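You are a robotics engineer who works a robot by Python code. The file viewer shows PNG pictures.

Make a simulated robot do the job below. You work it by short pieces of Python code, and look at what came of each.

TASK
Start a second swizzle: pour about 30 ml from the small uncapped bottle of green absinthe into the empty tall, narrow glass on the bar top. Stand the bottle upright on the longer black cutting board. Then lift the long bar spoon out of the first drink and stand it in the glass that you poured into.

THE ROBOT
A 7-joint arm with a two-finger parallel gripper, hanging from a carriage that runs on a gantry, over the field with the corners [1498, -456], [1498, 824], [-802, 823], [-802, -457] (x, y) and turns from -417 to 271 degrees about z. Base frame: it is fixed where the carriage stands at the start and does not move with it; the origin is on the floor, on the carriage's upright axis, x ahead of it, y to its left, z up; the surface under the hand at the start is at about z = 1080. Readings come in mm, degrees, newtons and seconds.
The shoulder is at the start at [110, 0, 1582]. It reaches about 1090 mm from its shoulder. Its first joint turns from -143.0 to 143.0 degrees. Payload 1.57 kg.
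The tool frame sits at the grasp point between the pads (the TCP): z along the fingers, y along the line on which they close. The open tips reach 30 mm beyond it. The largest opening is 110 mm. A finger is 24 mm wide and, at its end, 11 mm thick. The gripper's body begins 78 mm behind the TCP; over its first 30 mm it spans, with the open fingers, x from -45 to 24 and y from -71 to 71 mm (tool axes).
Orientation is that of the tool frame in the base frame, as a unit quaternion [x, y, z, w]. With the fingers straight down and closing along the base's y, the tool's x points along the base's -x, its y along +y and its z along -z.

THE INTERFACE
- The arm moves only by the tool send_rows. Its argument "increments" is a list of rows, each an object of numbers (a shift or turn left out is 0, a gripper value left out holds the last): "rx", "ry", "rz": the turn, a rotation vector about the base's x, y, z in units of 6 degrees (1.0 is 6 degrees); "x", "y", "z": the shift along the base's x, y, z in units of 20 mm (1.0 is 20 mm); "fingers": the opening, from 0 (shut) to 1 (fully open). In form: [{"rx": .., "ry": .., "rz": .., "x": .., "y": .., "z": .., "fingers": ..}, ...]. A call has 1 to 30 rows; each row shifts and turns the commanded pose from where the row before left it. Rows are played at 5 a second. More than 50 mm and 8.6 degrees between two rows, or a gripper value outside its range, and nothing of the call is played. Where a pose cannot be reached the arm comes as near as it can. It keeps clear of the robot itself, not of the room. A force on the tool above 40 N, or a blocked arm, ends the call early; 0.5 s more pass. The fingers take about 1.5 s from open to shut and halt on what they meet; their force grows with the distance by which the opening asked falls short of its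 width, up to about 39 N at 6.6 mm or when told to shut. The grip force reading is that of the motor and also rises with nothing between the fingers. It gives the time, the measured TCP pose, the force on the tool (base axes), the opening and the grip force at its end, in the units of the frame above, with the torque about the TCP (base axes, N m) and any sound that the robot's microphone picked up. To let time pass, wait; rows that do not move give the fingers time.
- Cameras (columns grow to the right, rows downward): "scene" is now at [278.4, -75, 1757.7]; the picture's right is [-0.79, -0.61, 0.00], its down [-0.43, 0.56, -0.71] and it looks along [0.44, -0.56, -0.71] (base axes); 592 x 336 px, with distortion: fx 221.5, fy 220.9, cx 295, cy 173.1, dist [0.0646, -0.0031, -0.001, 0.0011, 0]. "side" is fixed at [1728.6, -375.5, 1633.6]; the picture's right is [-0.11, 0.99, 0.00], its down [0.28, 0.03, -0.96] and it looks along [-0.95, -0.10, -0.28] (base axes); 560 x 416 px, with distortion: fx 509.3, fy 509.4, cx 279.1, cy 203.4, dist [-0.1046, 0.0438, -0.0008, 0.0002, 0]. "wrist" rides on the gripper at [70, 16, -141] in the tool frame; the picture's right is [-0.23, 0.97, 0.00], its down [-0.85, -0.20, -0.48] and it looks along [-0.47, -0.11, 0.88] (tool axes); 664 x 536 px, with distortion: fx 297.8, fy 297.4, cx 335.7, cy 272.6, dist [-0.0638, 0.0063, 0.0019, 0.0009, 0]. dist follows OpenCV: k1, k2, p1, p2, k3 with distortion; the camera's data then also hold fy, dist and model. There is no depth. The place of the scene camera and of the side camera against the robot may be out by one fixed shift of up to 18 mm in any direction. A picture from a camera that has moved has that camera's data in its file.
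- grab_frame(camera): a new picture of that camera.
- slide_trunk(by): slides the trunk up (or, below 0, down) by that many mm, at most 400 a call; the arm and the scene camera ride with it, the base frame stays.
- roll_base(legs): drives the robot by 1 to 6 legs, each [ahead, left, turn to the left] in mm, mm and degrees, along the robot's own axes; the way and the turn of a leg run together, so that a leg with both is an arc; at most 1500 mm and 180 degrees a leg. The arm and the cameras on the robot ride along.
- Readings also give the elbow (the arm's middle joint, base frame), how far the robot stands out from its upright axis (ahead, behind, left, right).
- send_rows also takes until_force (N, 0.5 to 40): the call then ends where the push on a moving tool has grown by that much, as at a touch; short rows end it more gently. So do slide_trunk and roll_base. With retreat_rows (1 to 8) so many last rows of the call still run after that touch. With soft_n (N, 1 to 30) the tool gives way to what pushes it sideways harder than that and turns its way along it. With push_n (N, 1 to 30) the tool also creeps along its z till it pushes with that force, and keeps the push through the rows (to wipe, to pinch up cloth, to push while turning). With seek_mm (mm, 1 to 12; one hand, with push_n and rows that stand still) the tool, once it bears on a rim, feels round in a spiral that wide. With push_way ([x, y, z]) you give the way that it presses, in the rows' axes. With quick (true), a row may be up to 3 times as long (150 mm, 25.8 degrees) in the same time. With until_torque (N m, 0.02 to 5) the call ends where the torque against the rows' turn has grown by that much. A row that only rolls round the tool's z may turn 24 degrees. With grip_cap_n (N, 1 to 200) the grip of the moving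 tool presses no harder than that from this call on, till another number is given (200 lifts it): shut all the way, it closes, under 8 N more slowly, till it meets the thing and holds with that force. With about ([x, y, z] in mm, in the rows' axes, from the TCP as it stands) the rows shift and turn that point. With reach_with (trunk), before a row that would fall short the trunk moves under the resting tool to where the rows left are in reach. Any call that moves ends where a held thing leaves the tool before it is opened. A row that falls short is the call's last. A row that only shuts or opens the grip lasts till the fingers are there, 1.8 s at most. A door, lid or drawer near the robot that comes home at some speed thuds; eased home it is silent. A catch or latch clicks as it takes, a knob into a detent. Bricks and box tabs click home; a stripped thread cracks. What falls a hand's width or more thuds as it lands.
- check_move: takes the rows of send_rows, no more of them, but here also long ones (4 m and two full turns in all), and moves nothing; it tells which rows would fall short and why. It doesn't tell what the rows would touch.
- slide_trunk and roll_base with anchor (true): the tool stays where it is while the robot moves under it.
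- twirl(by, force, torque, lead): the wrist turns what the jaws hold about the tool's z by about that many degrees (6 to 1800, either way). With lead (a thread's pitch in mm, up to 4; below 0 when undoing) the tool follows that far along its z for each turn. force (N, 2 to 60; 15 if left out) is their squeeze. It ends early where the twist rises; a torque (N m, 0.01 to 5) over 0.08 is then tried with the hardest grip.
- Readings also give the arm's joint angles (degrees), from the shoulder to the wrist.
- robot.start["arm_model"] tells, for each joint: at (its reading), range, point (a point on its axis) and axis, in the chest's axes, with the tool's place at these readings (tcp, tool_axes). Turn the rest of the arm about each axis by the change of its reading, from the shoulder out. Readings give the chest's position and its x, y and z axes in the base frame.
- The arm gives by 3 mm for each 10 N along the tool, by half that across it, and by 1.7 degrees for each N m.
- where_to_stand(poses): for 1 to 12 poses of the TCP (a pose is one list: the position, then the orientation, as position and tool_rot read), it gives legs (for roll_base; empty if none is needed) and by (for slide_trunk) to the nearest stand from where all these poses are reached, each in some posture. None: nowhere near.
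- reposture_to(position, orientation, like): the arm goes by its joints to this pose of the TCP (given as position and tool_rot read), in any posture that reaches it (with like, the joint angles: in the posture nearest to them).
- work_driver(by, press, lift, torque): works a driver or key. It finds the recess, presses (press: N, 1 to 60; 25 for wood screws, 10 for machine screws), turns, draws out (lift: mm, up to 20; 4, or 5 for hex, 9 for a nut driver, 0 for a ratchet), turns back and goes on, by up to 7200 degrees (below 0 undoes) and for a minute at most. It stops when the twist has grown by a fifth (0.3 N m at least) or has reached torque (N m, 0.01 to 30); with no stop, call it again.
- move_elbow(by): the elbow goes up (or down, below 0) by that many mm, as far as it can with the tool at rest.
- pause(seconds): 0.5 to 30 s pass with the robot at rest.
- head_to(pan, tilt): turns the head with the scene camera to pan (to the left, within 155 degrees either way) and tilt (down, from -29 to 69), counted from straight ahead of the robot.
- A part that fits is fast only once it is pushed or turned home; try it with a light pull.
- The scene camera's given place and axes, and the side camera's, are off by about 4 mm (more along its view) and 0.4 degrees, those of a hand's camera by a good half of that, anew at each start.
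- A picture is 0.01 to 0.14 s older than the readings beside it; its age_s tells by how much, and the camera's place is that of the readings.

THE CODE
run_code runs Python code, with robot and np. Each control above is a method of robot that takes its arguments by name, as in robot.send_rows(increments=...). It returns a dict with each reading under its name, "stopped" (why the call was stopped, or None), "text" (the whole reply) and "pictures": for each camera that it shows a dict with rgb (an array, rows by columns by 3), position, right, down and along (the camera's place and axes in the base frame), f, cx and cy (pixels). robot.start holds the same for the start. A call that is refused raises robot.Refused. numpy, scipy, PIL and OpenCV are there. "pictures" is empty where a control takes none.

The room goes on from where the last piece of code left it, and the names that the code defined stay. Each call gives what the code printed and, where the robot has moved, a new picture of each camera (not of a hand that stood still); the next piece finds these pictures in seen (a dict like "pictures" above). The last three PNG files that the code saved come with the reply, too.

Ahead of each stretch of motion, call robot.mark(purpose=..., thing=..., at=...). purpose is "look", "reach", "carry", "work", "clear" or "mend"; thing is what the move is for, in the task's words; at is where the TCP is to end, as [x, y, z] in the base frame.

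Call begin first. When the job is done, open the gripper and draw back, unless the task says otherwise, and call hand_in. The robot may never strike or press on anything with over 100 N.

Request:
begin()

```text
The code runs in /workdir/runs/start0.
time: 0.0
position: [781.4, -103.6, 1150.2]
tool_rot: [0.0, 1.0, -0.001, 0.0]
ft_force: [0.1, -0.6, -0.3]
ft_torque: [0.03, 0.0, 0.0]
finger_gap: 110.0
gripper_force: 0.0
joint angles: [-9.2, 27.9, 12.5, 6.7, 2.9, -37.1, -14.6]
elbow: [570.9, -47.5, 1406.2]
trunk travel left (down, up): [-435.0, 160.0]
robot x, y, heading: [-0.7, 0.1, -0.2]
stands out: [842.0, 140.0, 100.0, 174.0]
chest position: [0.6, -0.4, 1496.1]
chest axes: [[1.0, 0.0, 0.0], [0.0, 1.0, 0.0], [0.0, 0.0, 1.0]]
head pan, tilt: [-52.1, 44.9]
at 0 s; pictures: scene, wrist, side
```

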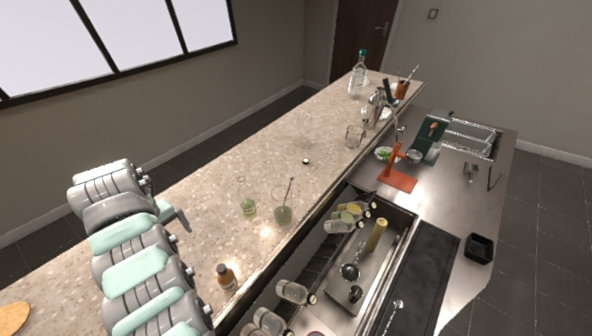

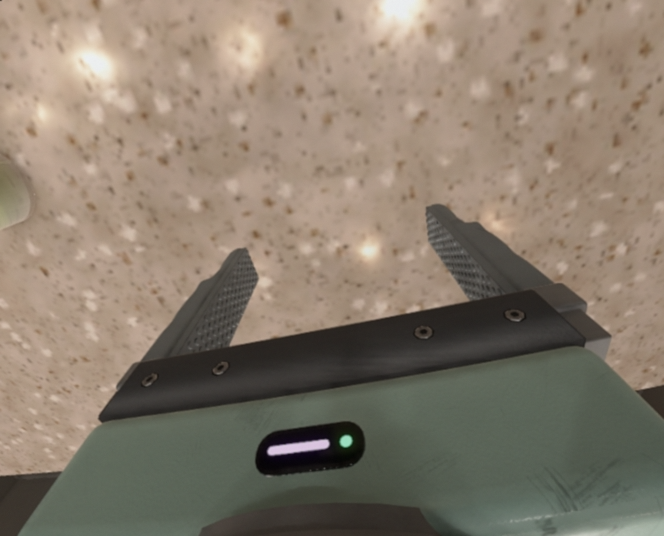

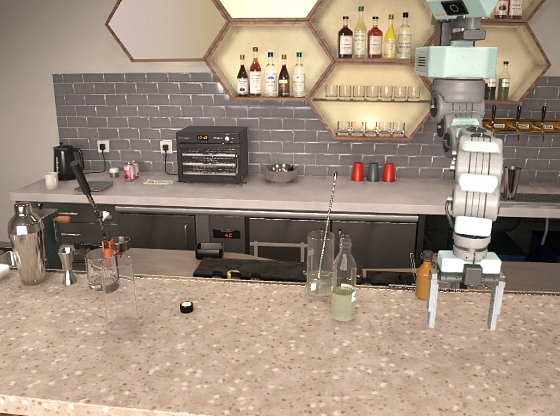

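```python
from PIL import Image
import cv2
print(robot.start.keys())
print(robot.start['arm_model'])
P=robot.start['pictures']
for k,v in P.items():
    print(k,{a:b for a,b in v.items() if a!='rgb'})
def crop(p,box,s,name):
    im=Image.fromarray(p['rgb']).crop(box)
    im=im.resize((int(im.width*s),int(im.height*s)),Image.BICUBIC); im.save(name)
crop(P['side'],(0,150,280,380),4.5,'a.png')
crop(P['side'],(260,150,520,380),4.5,'b.png')
crop(P['scene'],(200,40,540,336),3.5,'c.png')
```

```text
dict_keys(['stopped', 'text', 'time', 'position', 'tool_rot', 'ft_force', 'ft_torque', 'finger_gap', 'gripper_force', 'joint angles', 'elbow', 'trunk travel left (down, up)', 'robot x, y, heading', 'stands out', 'chest position', 'chest axes', 'head pan, tilt', 'pictures', 'arm_model'])
{'at': [-9.22, 27.87, 12.5, 6.75, 2.9, -37.05, -14.6], 'range': [[-141.0, 141.0], [-24.0, 37.0], [-36.0, 36.0], [-17.0, 37.0], [-164.0, 164.0], [-39.0, 39.0], [-172.0, 172.0]], 'point': [[110.0, 0.0, 85.0], [193.2, 13.5, -94.3], [321.8, 20.1, -108.6], [570.1, -48.5, -89.1], [628.9, -63.8, -65.6], [780.9, -103.3, -114.1], [780.9, -103.3, -174.1]], 'axis': [[0.0, 0.0, -1.0], [0.4806, -2.9613, 0.0], [-0.2198, -0.0357, -1.9876], [-1.0771, -3.8476, 0.1882], [0.9024, -0.235, 0.3612], [-0.7558, -2.9032, -0.0004], [0.0003, 0.0001, -1.0]], 'slides': [False, False, False, False, False, False, False], 'tcp': [780.9, -103.3, -347.1], 'tool_axes': [[-1.0, -0.0001, -0.0003], [-0.0001, 1.0, 0.0001], [0.0003, 0.0001, -1.0]]}
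scene {'position': array([ 278.4,  -75. , 1757.7]), 'right': array([-0.7891, -0.6143,  0.    ]), 'down': array([-0.4337,  0.557 , -0.7083]), 'along': array([ 0.4351, -0.5589, -0.7059]), 'f': 221.5, 'cx': 295.0, 'cy': 173.1, 'fy': 220.9, 'dist': array([ 0.0646, -0.0031, -0.001 ,  0.0011,  0.    ]), 'model': 'radial', 'age_s': 0.05}
wrist {'position': array([ 710.7,  -87.6, 1290.1]), 'right': array([2.282e-01, 9.736e-01, 4.000e-04]), 'down': array([ 0.8551, -0.2007,  0.4781]), 'along': array([ 0.4655, -0.1087, -0.8784]), 'f': 297.8, 'cx': 335.7, 'cy': 272.6, 'fy': 297.4, 'dist': array([-0.0638,  0.0063,  0.0019,  0.0009,  0.    ]), 'model': 'radial', 'age_s': 0.022}
side {'position': array([1728.6, -375.5, 1633.6]), 'right': array([-0.1078,  0.9942,  0.    ]), 'down': array([ 0.2773,  0.0301, -0.9603]), 'along': array([-0.9547, -0.1035, -0.2789]), 'f': 509.3, 'cx': 279.1, 'cy': 203.4, 'fy': 509.4, 'dist': array([-0.1046,  0.0438, -0.0008,  0.0002,  0.    ]), 'model': 'radial', 'age_s': 0.088}
at 0 s; pictures: a.png, b.png, c.png
```

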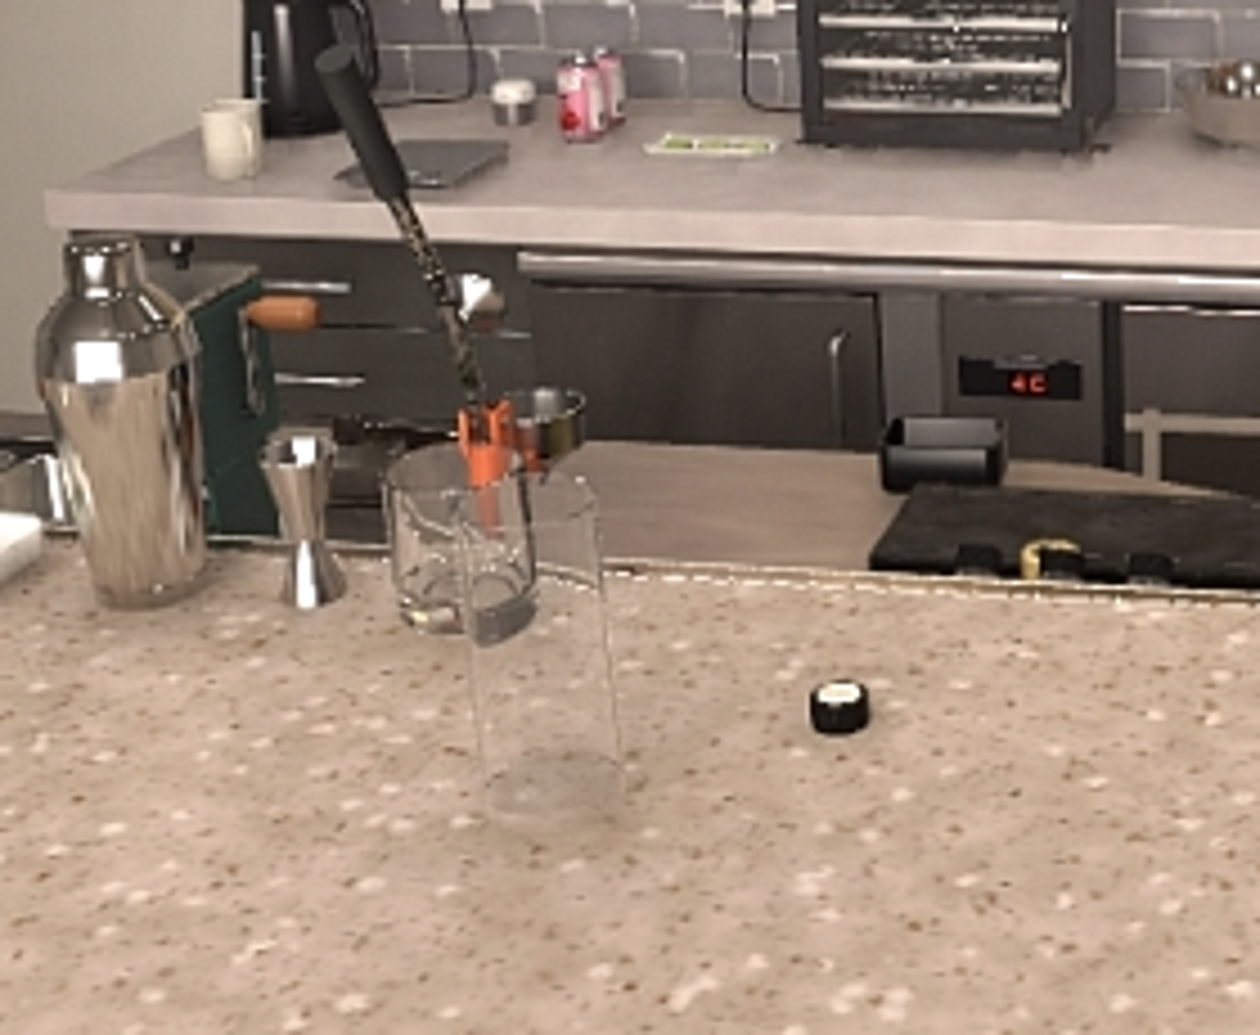

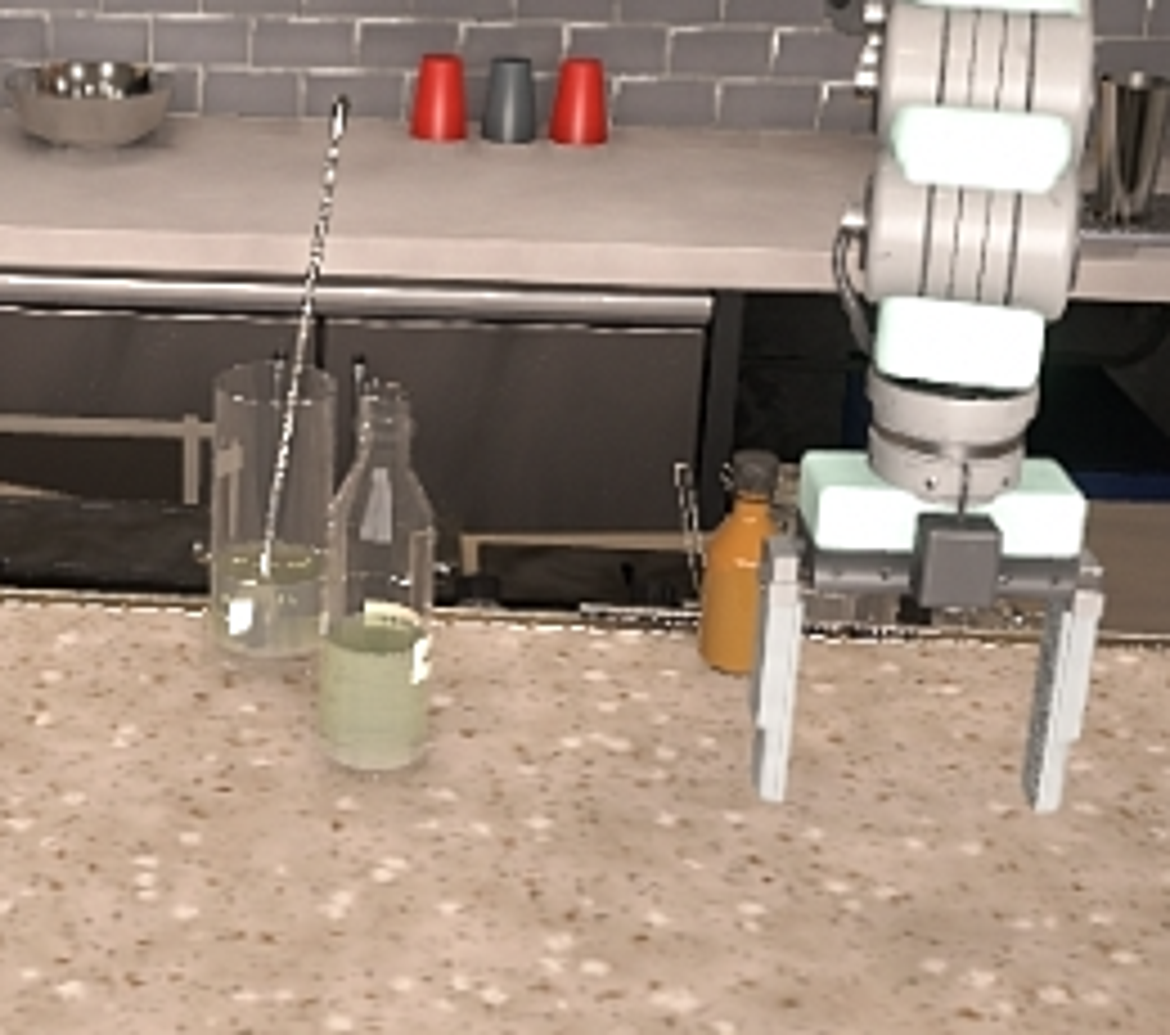

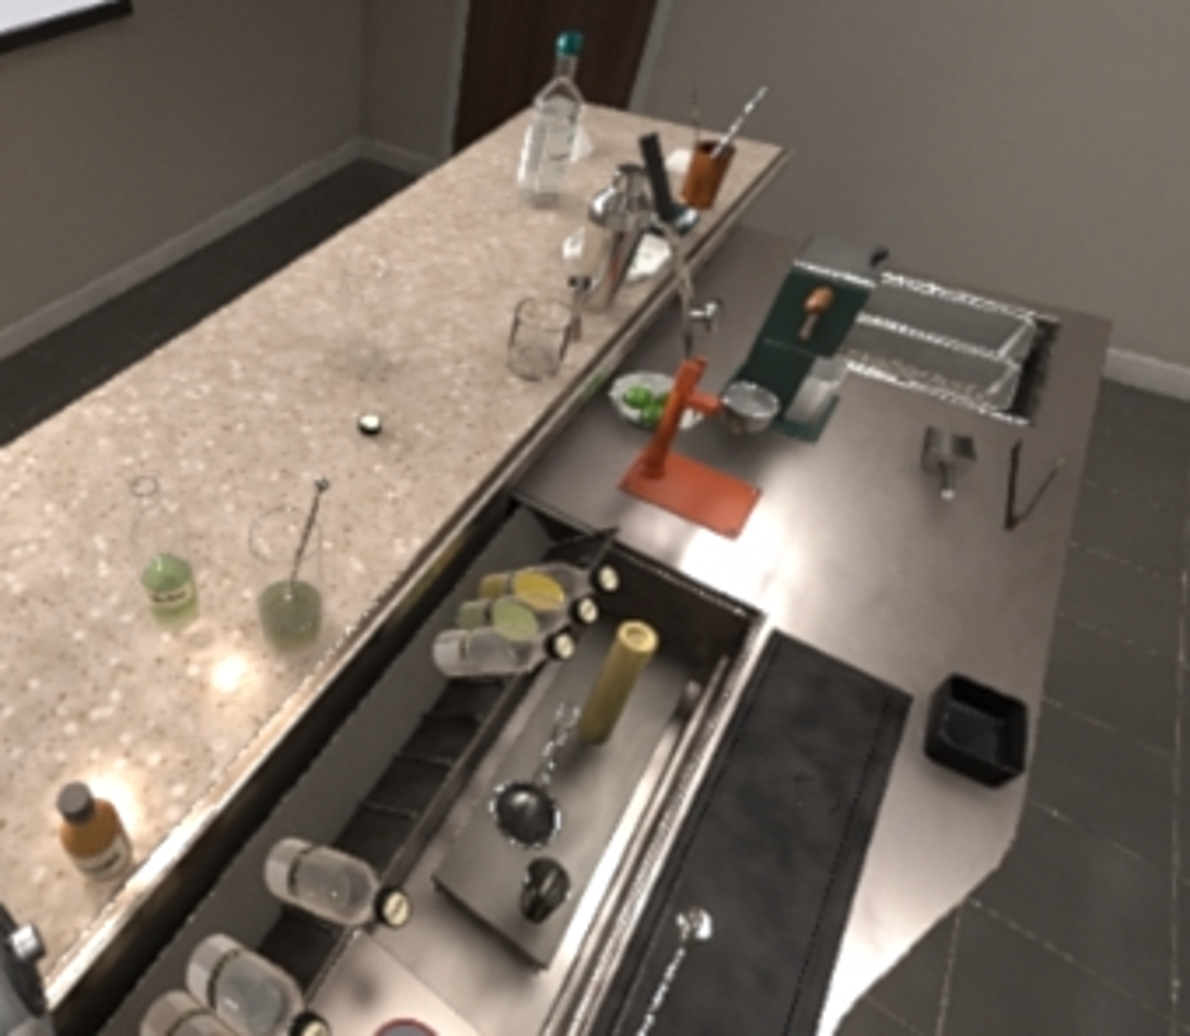

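```python
from scipy.spatial.transform import Rotation as Rot
def K(p): return np.array([[p['f'],0,p['cx']],[0,p.get('fy',p['f']),p['cy']],[0,0,1.]])
def Rm(p):
    M=np.array([p['right'],p['down'],p['along']],float).T
    u,s,vt=np.linalg.svd(M); return u@vt
def ray(p,u,v):
    x=cv2.undistortPointsIter(np.array([[[u,v]]],float),K(p),np.array(p['dist'],float),None,None,(3,100,1e-9))[0,0]
    d=Rm(p)@np.array([x[0],x[1],1]); return np.array(p['position'],float),d/np.linalg.norm(d)
def onz(p,u,v,z):
    o,d=ray(p,u,v); return o+d*(z-o[2])/d[2]
def proj(p,X):
    X=np.atleast_2d(np.array(X,float)); c=(X-p['position'])@Rm(p)
    return cv2.projectPoints(c,np.zeros(3),np.zeros(3),K(p),np.array(p['dist'],float))[0][:,0]
def tri(*obs):
    A=np.zeros((3,3));b=np.zeros(3);rs=[]
    for p,u,v in obs:
        o,d=ray(p,u,v);M=np.eye(3)-np.outer(d,d);A+=M;b+=M@o;rs.append((o,M))
    X=np.linalg.solve(A,b); return X.round(1),[round(float(np.linalg.norm(M@(X-o))),1) for o,M in rs]
def avg(cam,n=8):
    fs=[robot.grab_frame(camera=cam)['pictures'][cam] for i in range(n)]
    p=dict(fs[-1]); p['rgb']=np.clip(np.mean([f['rgb'].astype(float) for f in fs],0)+.5,0,255).astype(np.uint8); return p
from PIL import ImageDraw
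def crop(p,box,s,name,pts=None,grid=10,gain=None,lines=None):
    a=p['rgb'][box[1]:box[3],box[0]:box[2]].astype(float)
    if gain: a=(a-a.mean())*gain+128
    im=Image.fromarray(np.clip(a,0,255).astype(np.uint8))
    im=im.resize((int(im.width*s),int(im.height*s)),Image.BICUBIC)
    d=ImageDraw.Draw(im)
    f=lambda u,v:((u-box[0]+.5)*s,(v-box[1]+.5)*s)
    if grid:
        for u in range(-(-box[0]//grid)*grid,box[2],grid):
            x,_=f(u,0); d.line([x,0,x,8],fill='yellow'); d.text((x+2,8),str(u),fill='yellow')
        for v in range(-(-box[1]//grid)*grid,box[3],grid):
            _,y=f(0,v); d.line([0,y,8,y],fill='yellow'); d.text((10,y-5),str(v),fill='yellow')
    if pts is not None:
        for u,v in pts:
            x,y=f(u,v); d.ellipse([x-1.2,y-1.2,x+1.2,y+1.2],fill='red')
    im.save(name)
try:
    ray(P['side'],1,1)
except Exception as e: print(e)
S0=avg('scene');D0=avg('side')
r=robot.grab_frame(camera='side');print(r['text'])
crop(S0,(225,165,310,235),13,'a.png',gain=1.5)
crop(S0,(275,105,375,175),11,'b.png',gain=2)
crop(D0,(290,160,380,330),7,'c.png')
```

```text
taken
at 0 s; pictures: a.png, b.png, c.png
```

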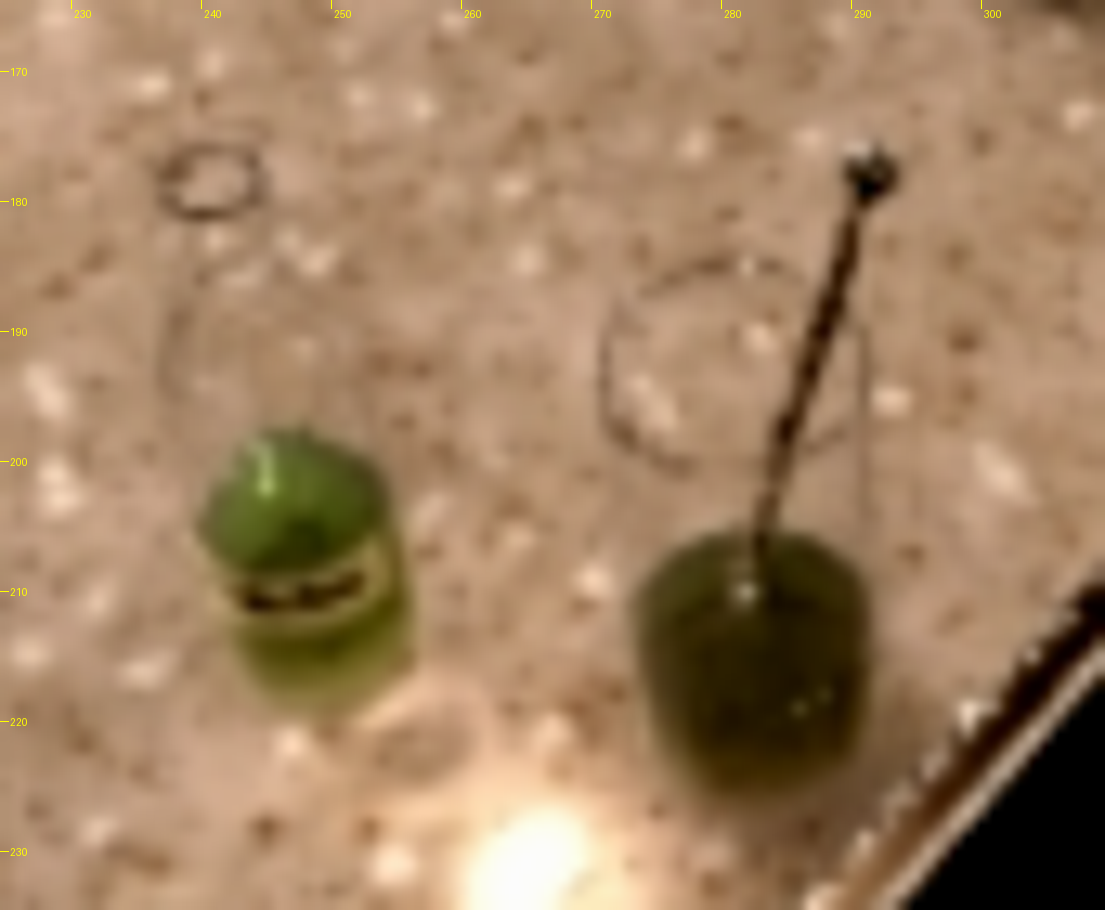

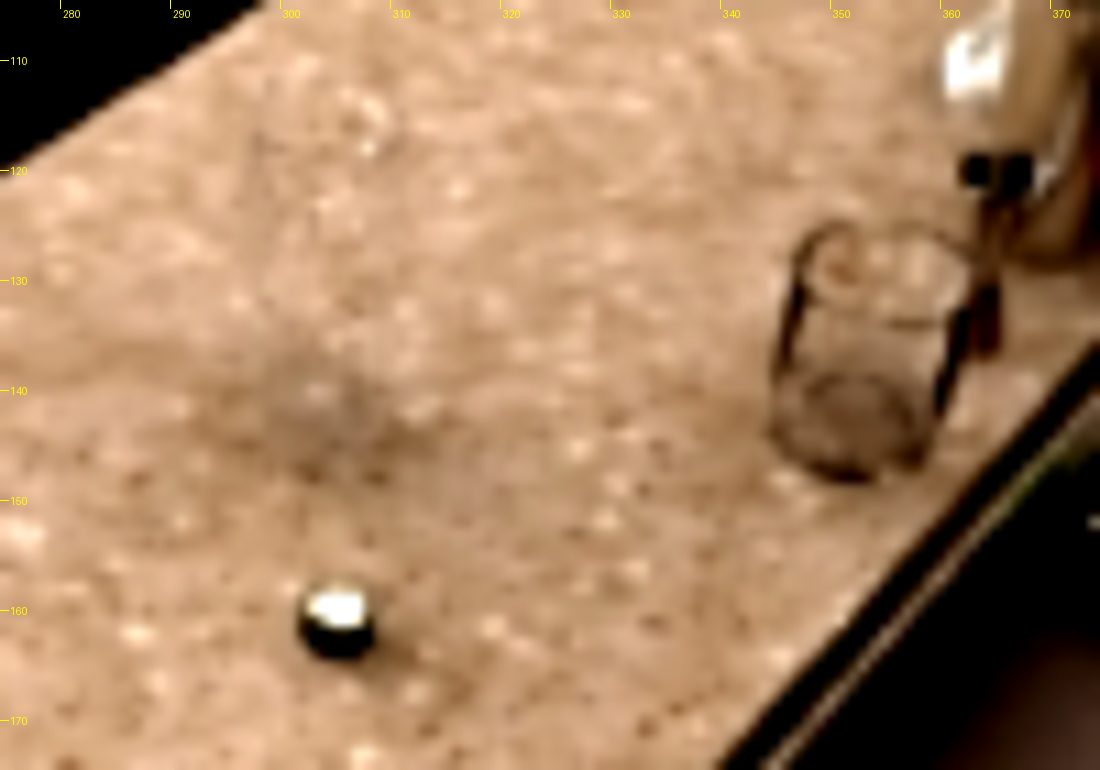

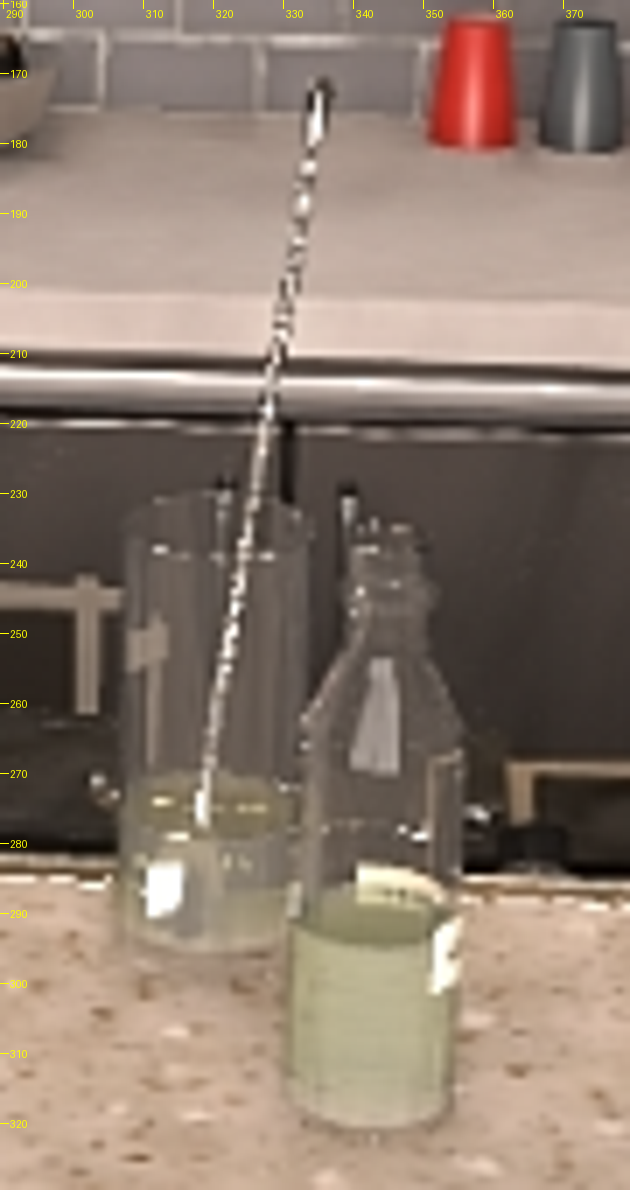

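```python
crop(D0,(75,235,205,345),9,'a.png',gain=1.8)
crop(D0,(415,230,515,340),9,'b.png')
crop(S0,(340,190,520,336),6,'c.png',gain=1.6)
print('cap',tri((S0,305.2,159.8),(D0,186,303.7)))
print('mouth',tri((S0,240.8,178.5),(D0,345,236.5)))
print('spoon top',tri((S0,291.5,177.7),(D0,335.2,172.5)))
print('rim1',tri((S0,281,192.5),(D0,320.3,234.3)))
print('liq bottle',tri((S0,247,203),(D0,343,290.3)))
print('liq glass',tri((S0,282.3,212),(D0,319.3,274.5)))
print('bottle base',tri((S0,249.3,213.7),(D0,342.2,315.7)))
print('glass2 base',tri((S0,304,143),(D0,123.5,327)))
print('orange cap',tri((S0,221,267.7),(D0,427.7,252)))
```

```text
cap (array([ 707.1, -701.4, 1088.4]), [0.1, 0.1])
mouth (array([ 699.8, -345.5, 1263.9]), [0.4, 0.4])
spoon top (array([ 519.1, -370.1, 1362.2]), [0.1, 0.1])
rim1 (array([ 587.3, -400.9, 1226.9]), [0.2, 0.2])
liq bottle (array([ 700.9, -345.7, 1138.6]), [0.4, 0.4])
liq glass (array([ 587.2, -400.7, 1123.1]), [0.3, 0.3])
bottle base (array([ 701. , -344.7, 1075.8]), [0.1, 0.1])
glass2 base (array([ 798.5, -817.1, 1071.3]), [0.3, 0.3])
orange cap (array([ 570.2, -144. , 1185.3]), [0.6, 0.6])
at 0 s; pictures: a.png, b.png, c.png
```

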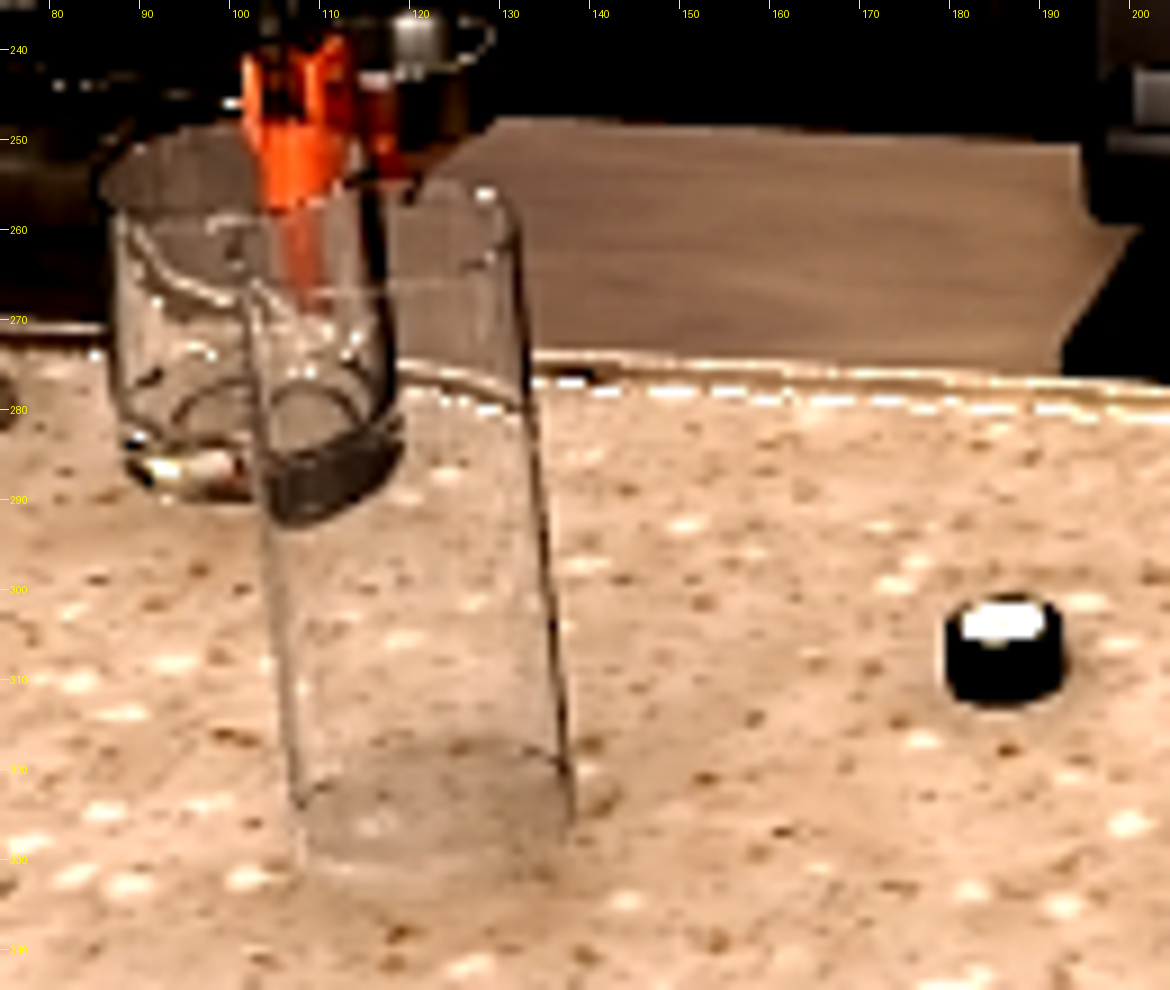

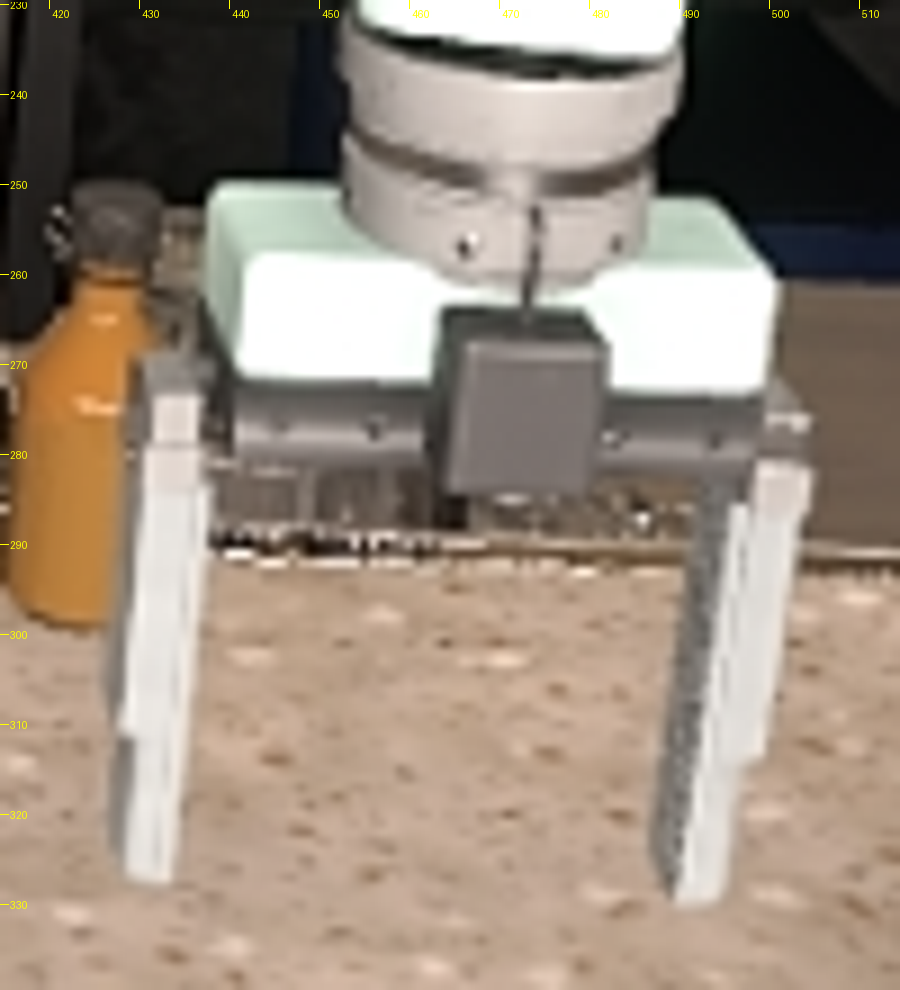

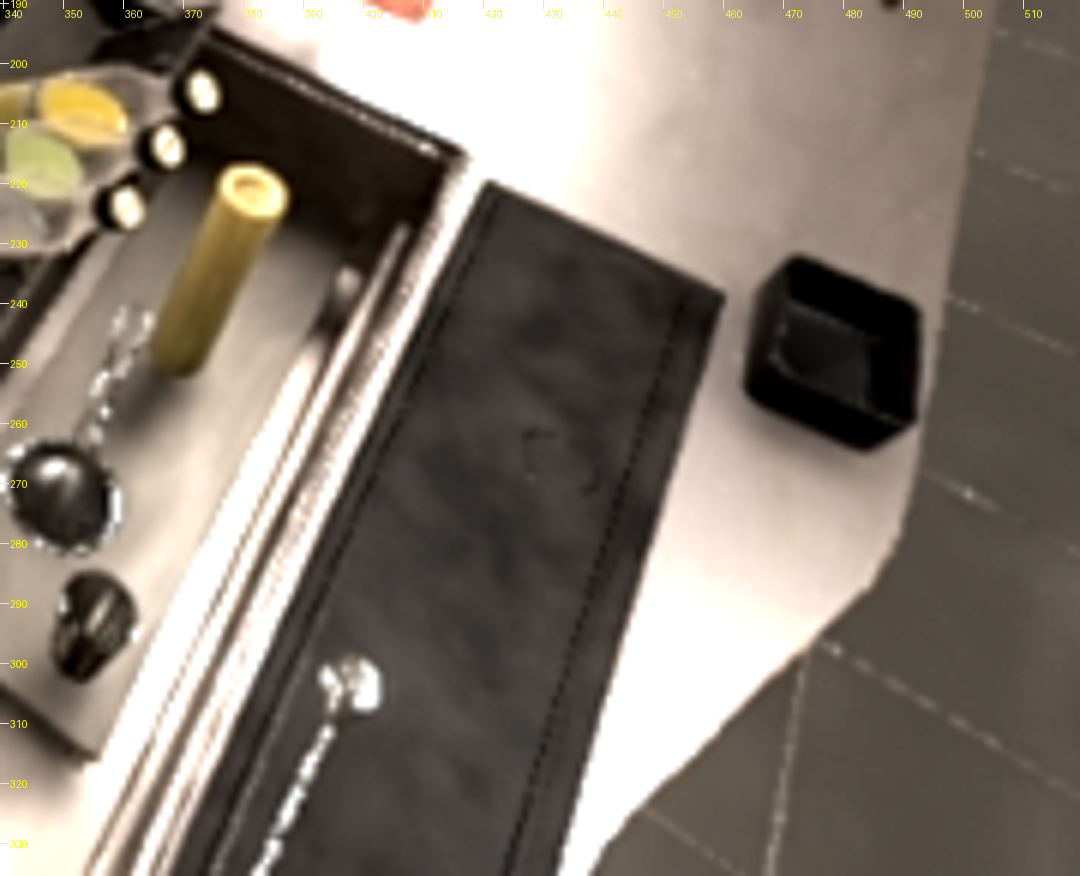

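```python
T=np.array(robot.start['position'])
pts=[T+[sx*12,sy*yy,-30] for sx in(-1,1) for sy in (-1,1) for yy in (55,66)]
print(np.c_[np.array(pts),proj(D0,pts),proj(S0,pts)].round(1))
crop(D0,(415,290,515,340),10,'a.png',pts=proj(D0,pts))
crop(S0,(130,170,210,240),11,'b.png',pts=proj(S0,pts))
crop(D0,(180,225,560,300),4,'c.png',grid=20,gain=1.5)
print(tri((S0,420.5,219.5),(D0,193,273)),tri((S0,460,238.5),(D0,203,258)))
W0=avg('wrist')
print(proj(W0,[[701,-345+25,1080],[701,-345+25,1100]]))
```

```text
[[ 769.4 -158.6 1120.2  433.6  316.5  188.5  233.8]
 [ 769.4 -169.6 1120.2  428.2  316.3  191.6  231.3]
 [ 769.4  -48.6 1120.2  487.3  318.5  153.   262. ]
 [ 769.4  -37.6 1120.2  492.7  318.6  148.9  265.1]
 [ 793.4 -158.6 1120.2  435.7  322.2  184.   229.7]
 [ 793.4 -169.6 1120.2  430.2  322.   187.2  227.3]
 [ 793.4  -48.6 1120.2  490.6  324.3  148.6  257. ]
 [ 793.4  -37.6 1120.2  496.1  324.5  144.6  260.1]]
(array([ 190.3, -835.6,  930.7]), [0.9, 0.9]) (array([  46.8, -838.9,  928. ]), [2.6, 2.6])
[[ 29.98835644 190.31255724]
 [  5.25270537 197.5326969 ]]
at 0 s; pictures: a.png, b.png, c.png
```

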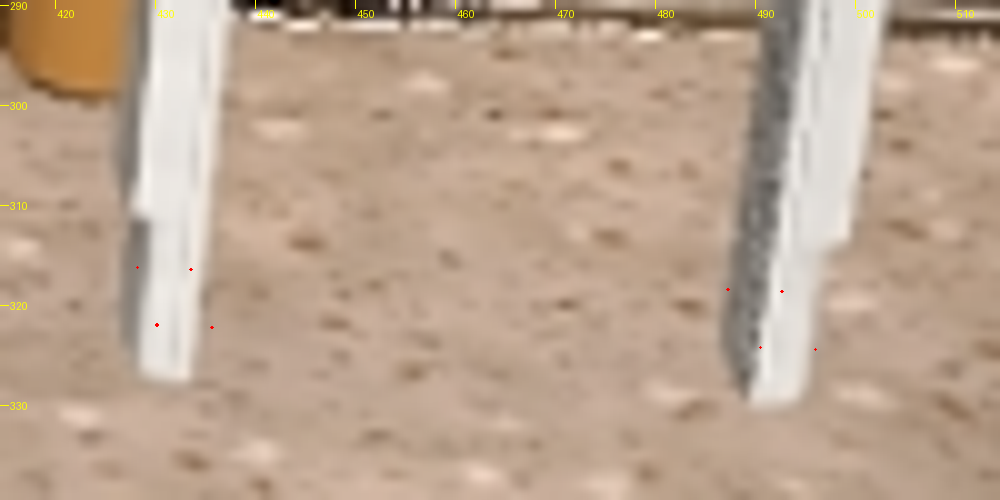

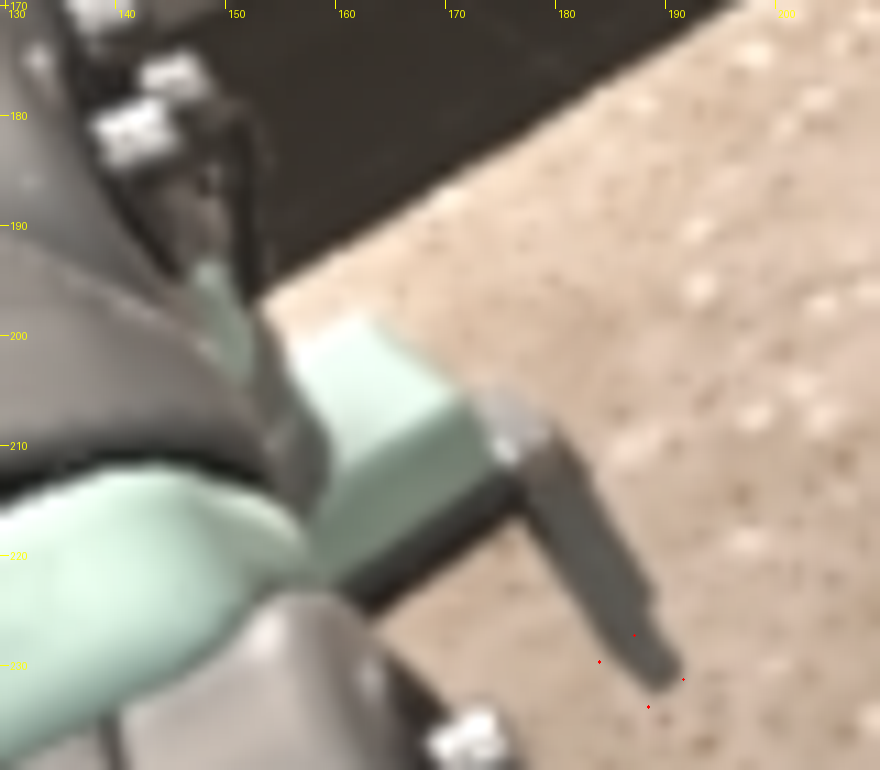

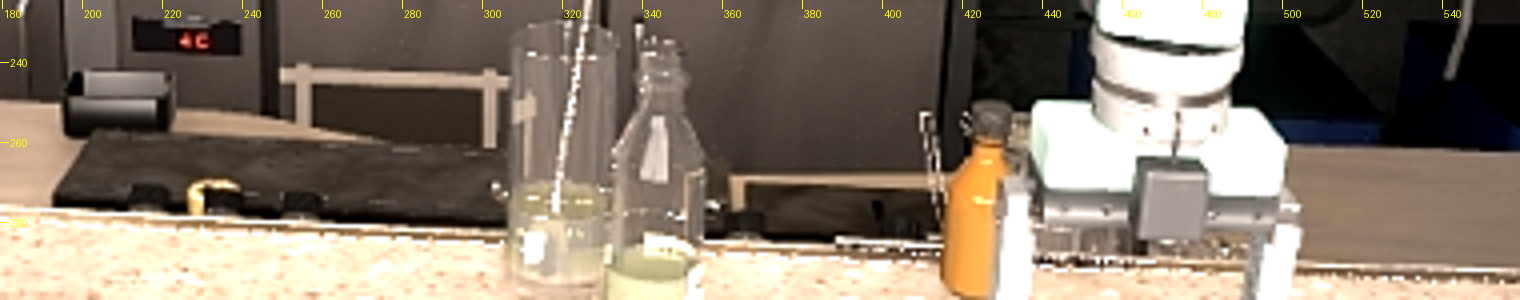

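```python
robot.mark(purpose="look",thing="longer black cutting board",at=list(map(float,robot.start['position'])))
r=robot.head_to(pan=75,tilt=69);print(r['text'])
S1=avg('scene')
crop(S1,(0,0,592,336),2.4,'a.png',grid=50)
print({a:b for a,b in S1.items() if a!='rgb'})
```

```text
time: 2.5
position: [781.5, -103.7, 1150.2]
tool_rot: [0.0, 1.0, -0.001, 0.0]
ft_force: [-0.7, -0.2, -0.9]
ft_torque: [0.05, -0.01, 0.02]
finger_gap: 110.0
gripper_force: 0.0
joint angles: [-9.2, 27.9, 12.5, 6.7, 2.9, -37.1, -14.6]
elbow: [570.9, -47.5, 1406.2]
trunk travel left (down, up): [-435.0, 160.0]
robot x, y, heading: [-0.7, 0.1, -0.2]
stands out: [842.0, 140.0, 107.0, 174.0]
chest position: [0.6, -0.4, 1496.1]
chest axes: [[1.0, 0.0, 0.0], [0.0, 1.0, 0.0], [0.0, 0.0, 1.0]]
head pan, tilt: [74.9, 68.8]
{'position': array([ 236.4,   60.7, 1724.3]), 'right': array([ 0.9656, -0.2602,  0.    ]), 'down': array([-0.2426, -0.9002, -0.3618]), 'along': array([ 0.0941,  0.3493, -0.9323]), 'f': 221.5, 'cx': 295.0, 'cy': 173.1, 'fy': 220.9, 'dist': array([ 0.0646, -0.0031, -0.001 ,  0.0011,  0.    ]), 'model': 'radial', 'age_s': 0.036}
at 2 s; pictures: scene, wrist, side, a.png
```

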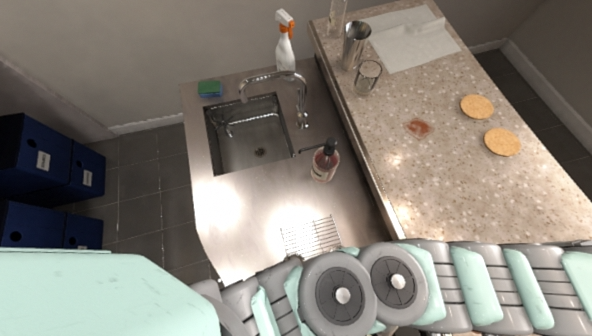

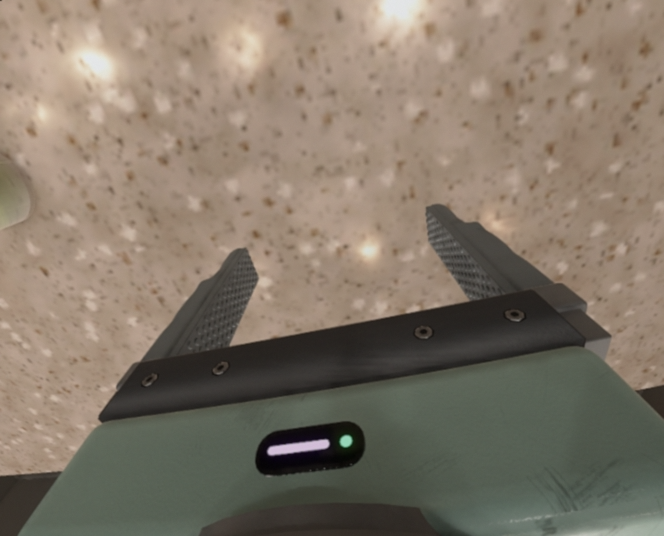

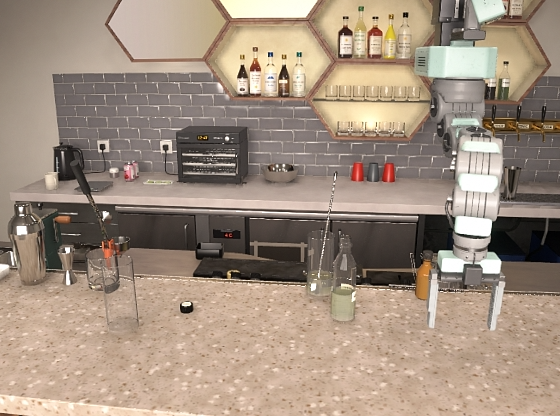

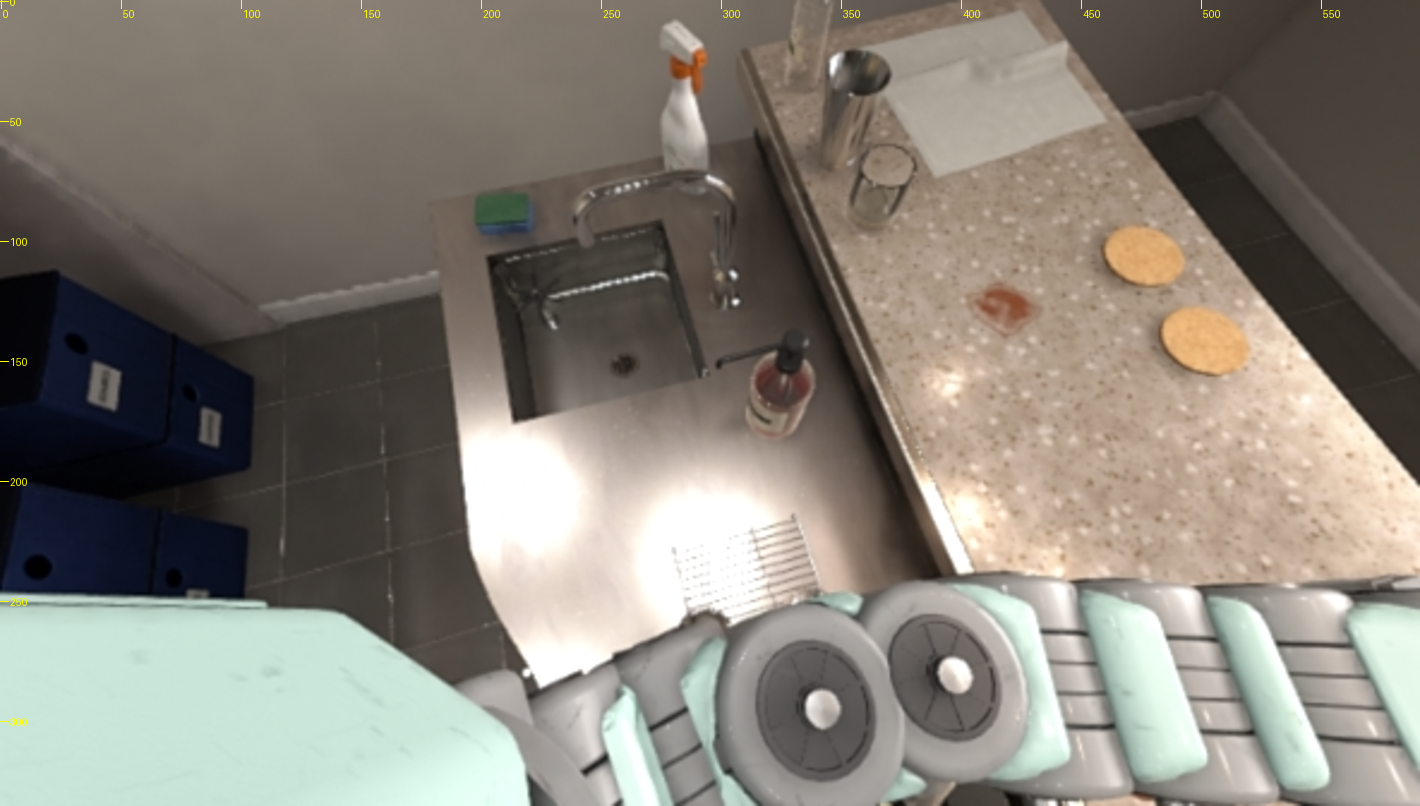

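```python
r=robot.head_to(pan=-62,tilt=64);print(r['text'])
S2=avg('scene')
crop(S2,(0,0,592,336),2.4,'a.png',grid=50)
crop(S2,(190,10,320,170),7,'b.png',grid=10,gain=1.6)
crop(S2,(300,90,480,336),5,'c.png',grid=10,gain=1.3)
print({a:b for a,b in S2.items() if a!='rgb'})
```

```text
time: 5.1
position: [781.4, -103.6, 1150.2]
tool_rot: [0.0, 1.0, -0.001, 0.0]
ft_force: [-0.3, -0.6, 0.5]
ft_torque: [0.03, 0.02, 0.03]
finger_gap: 110.0
gripper_force: 0.0
joint angles: [-9.2, 27.9, 12.5, 6.7, 2.9, -37.1, -14.6]
elbow: [570.9, -47.5, 1406.2]
trunk travel left (down, up): [-435.0, 160.0]
robot x, y, heading: [-0.7, 0.1, -0.2]
stands out: [842.0, 140.0, 100.0, 174.0]
chest position: [0.6, -0.4, 1496.1]
chest axes: [[1.0, 0.0, 0.0], [0.0, 1.0, 0.0], [0.0, 0.0, 1.0]]
head pan, tilt: [-61.9, 64.1]
{'position': array([ 253.1,  -62. , 1729.8]), 'right': array([-0.8821, -0.471 ,  0.    ]), 'down': array([-0.4236,  0.7933, -0.4373]), 'along': array([ 0.206 , -0.3857, -0.8993]), 'f': 221.5, 'cx': 295.0, 'cy': 173.1, 'fy': 220.9, 'dist': array([ 0.0646, -0.0031, -0.001 ,  0.0011,  0.    ]), 'model': 'radial', 'age_s': 0.033}
at 5 s; pictures: scene, wrist, side, a.png, b.png, c.png
```

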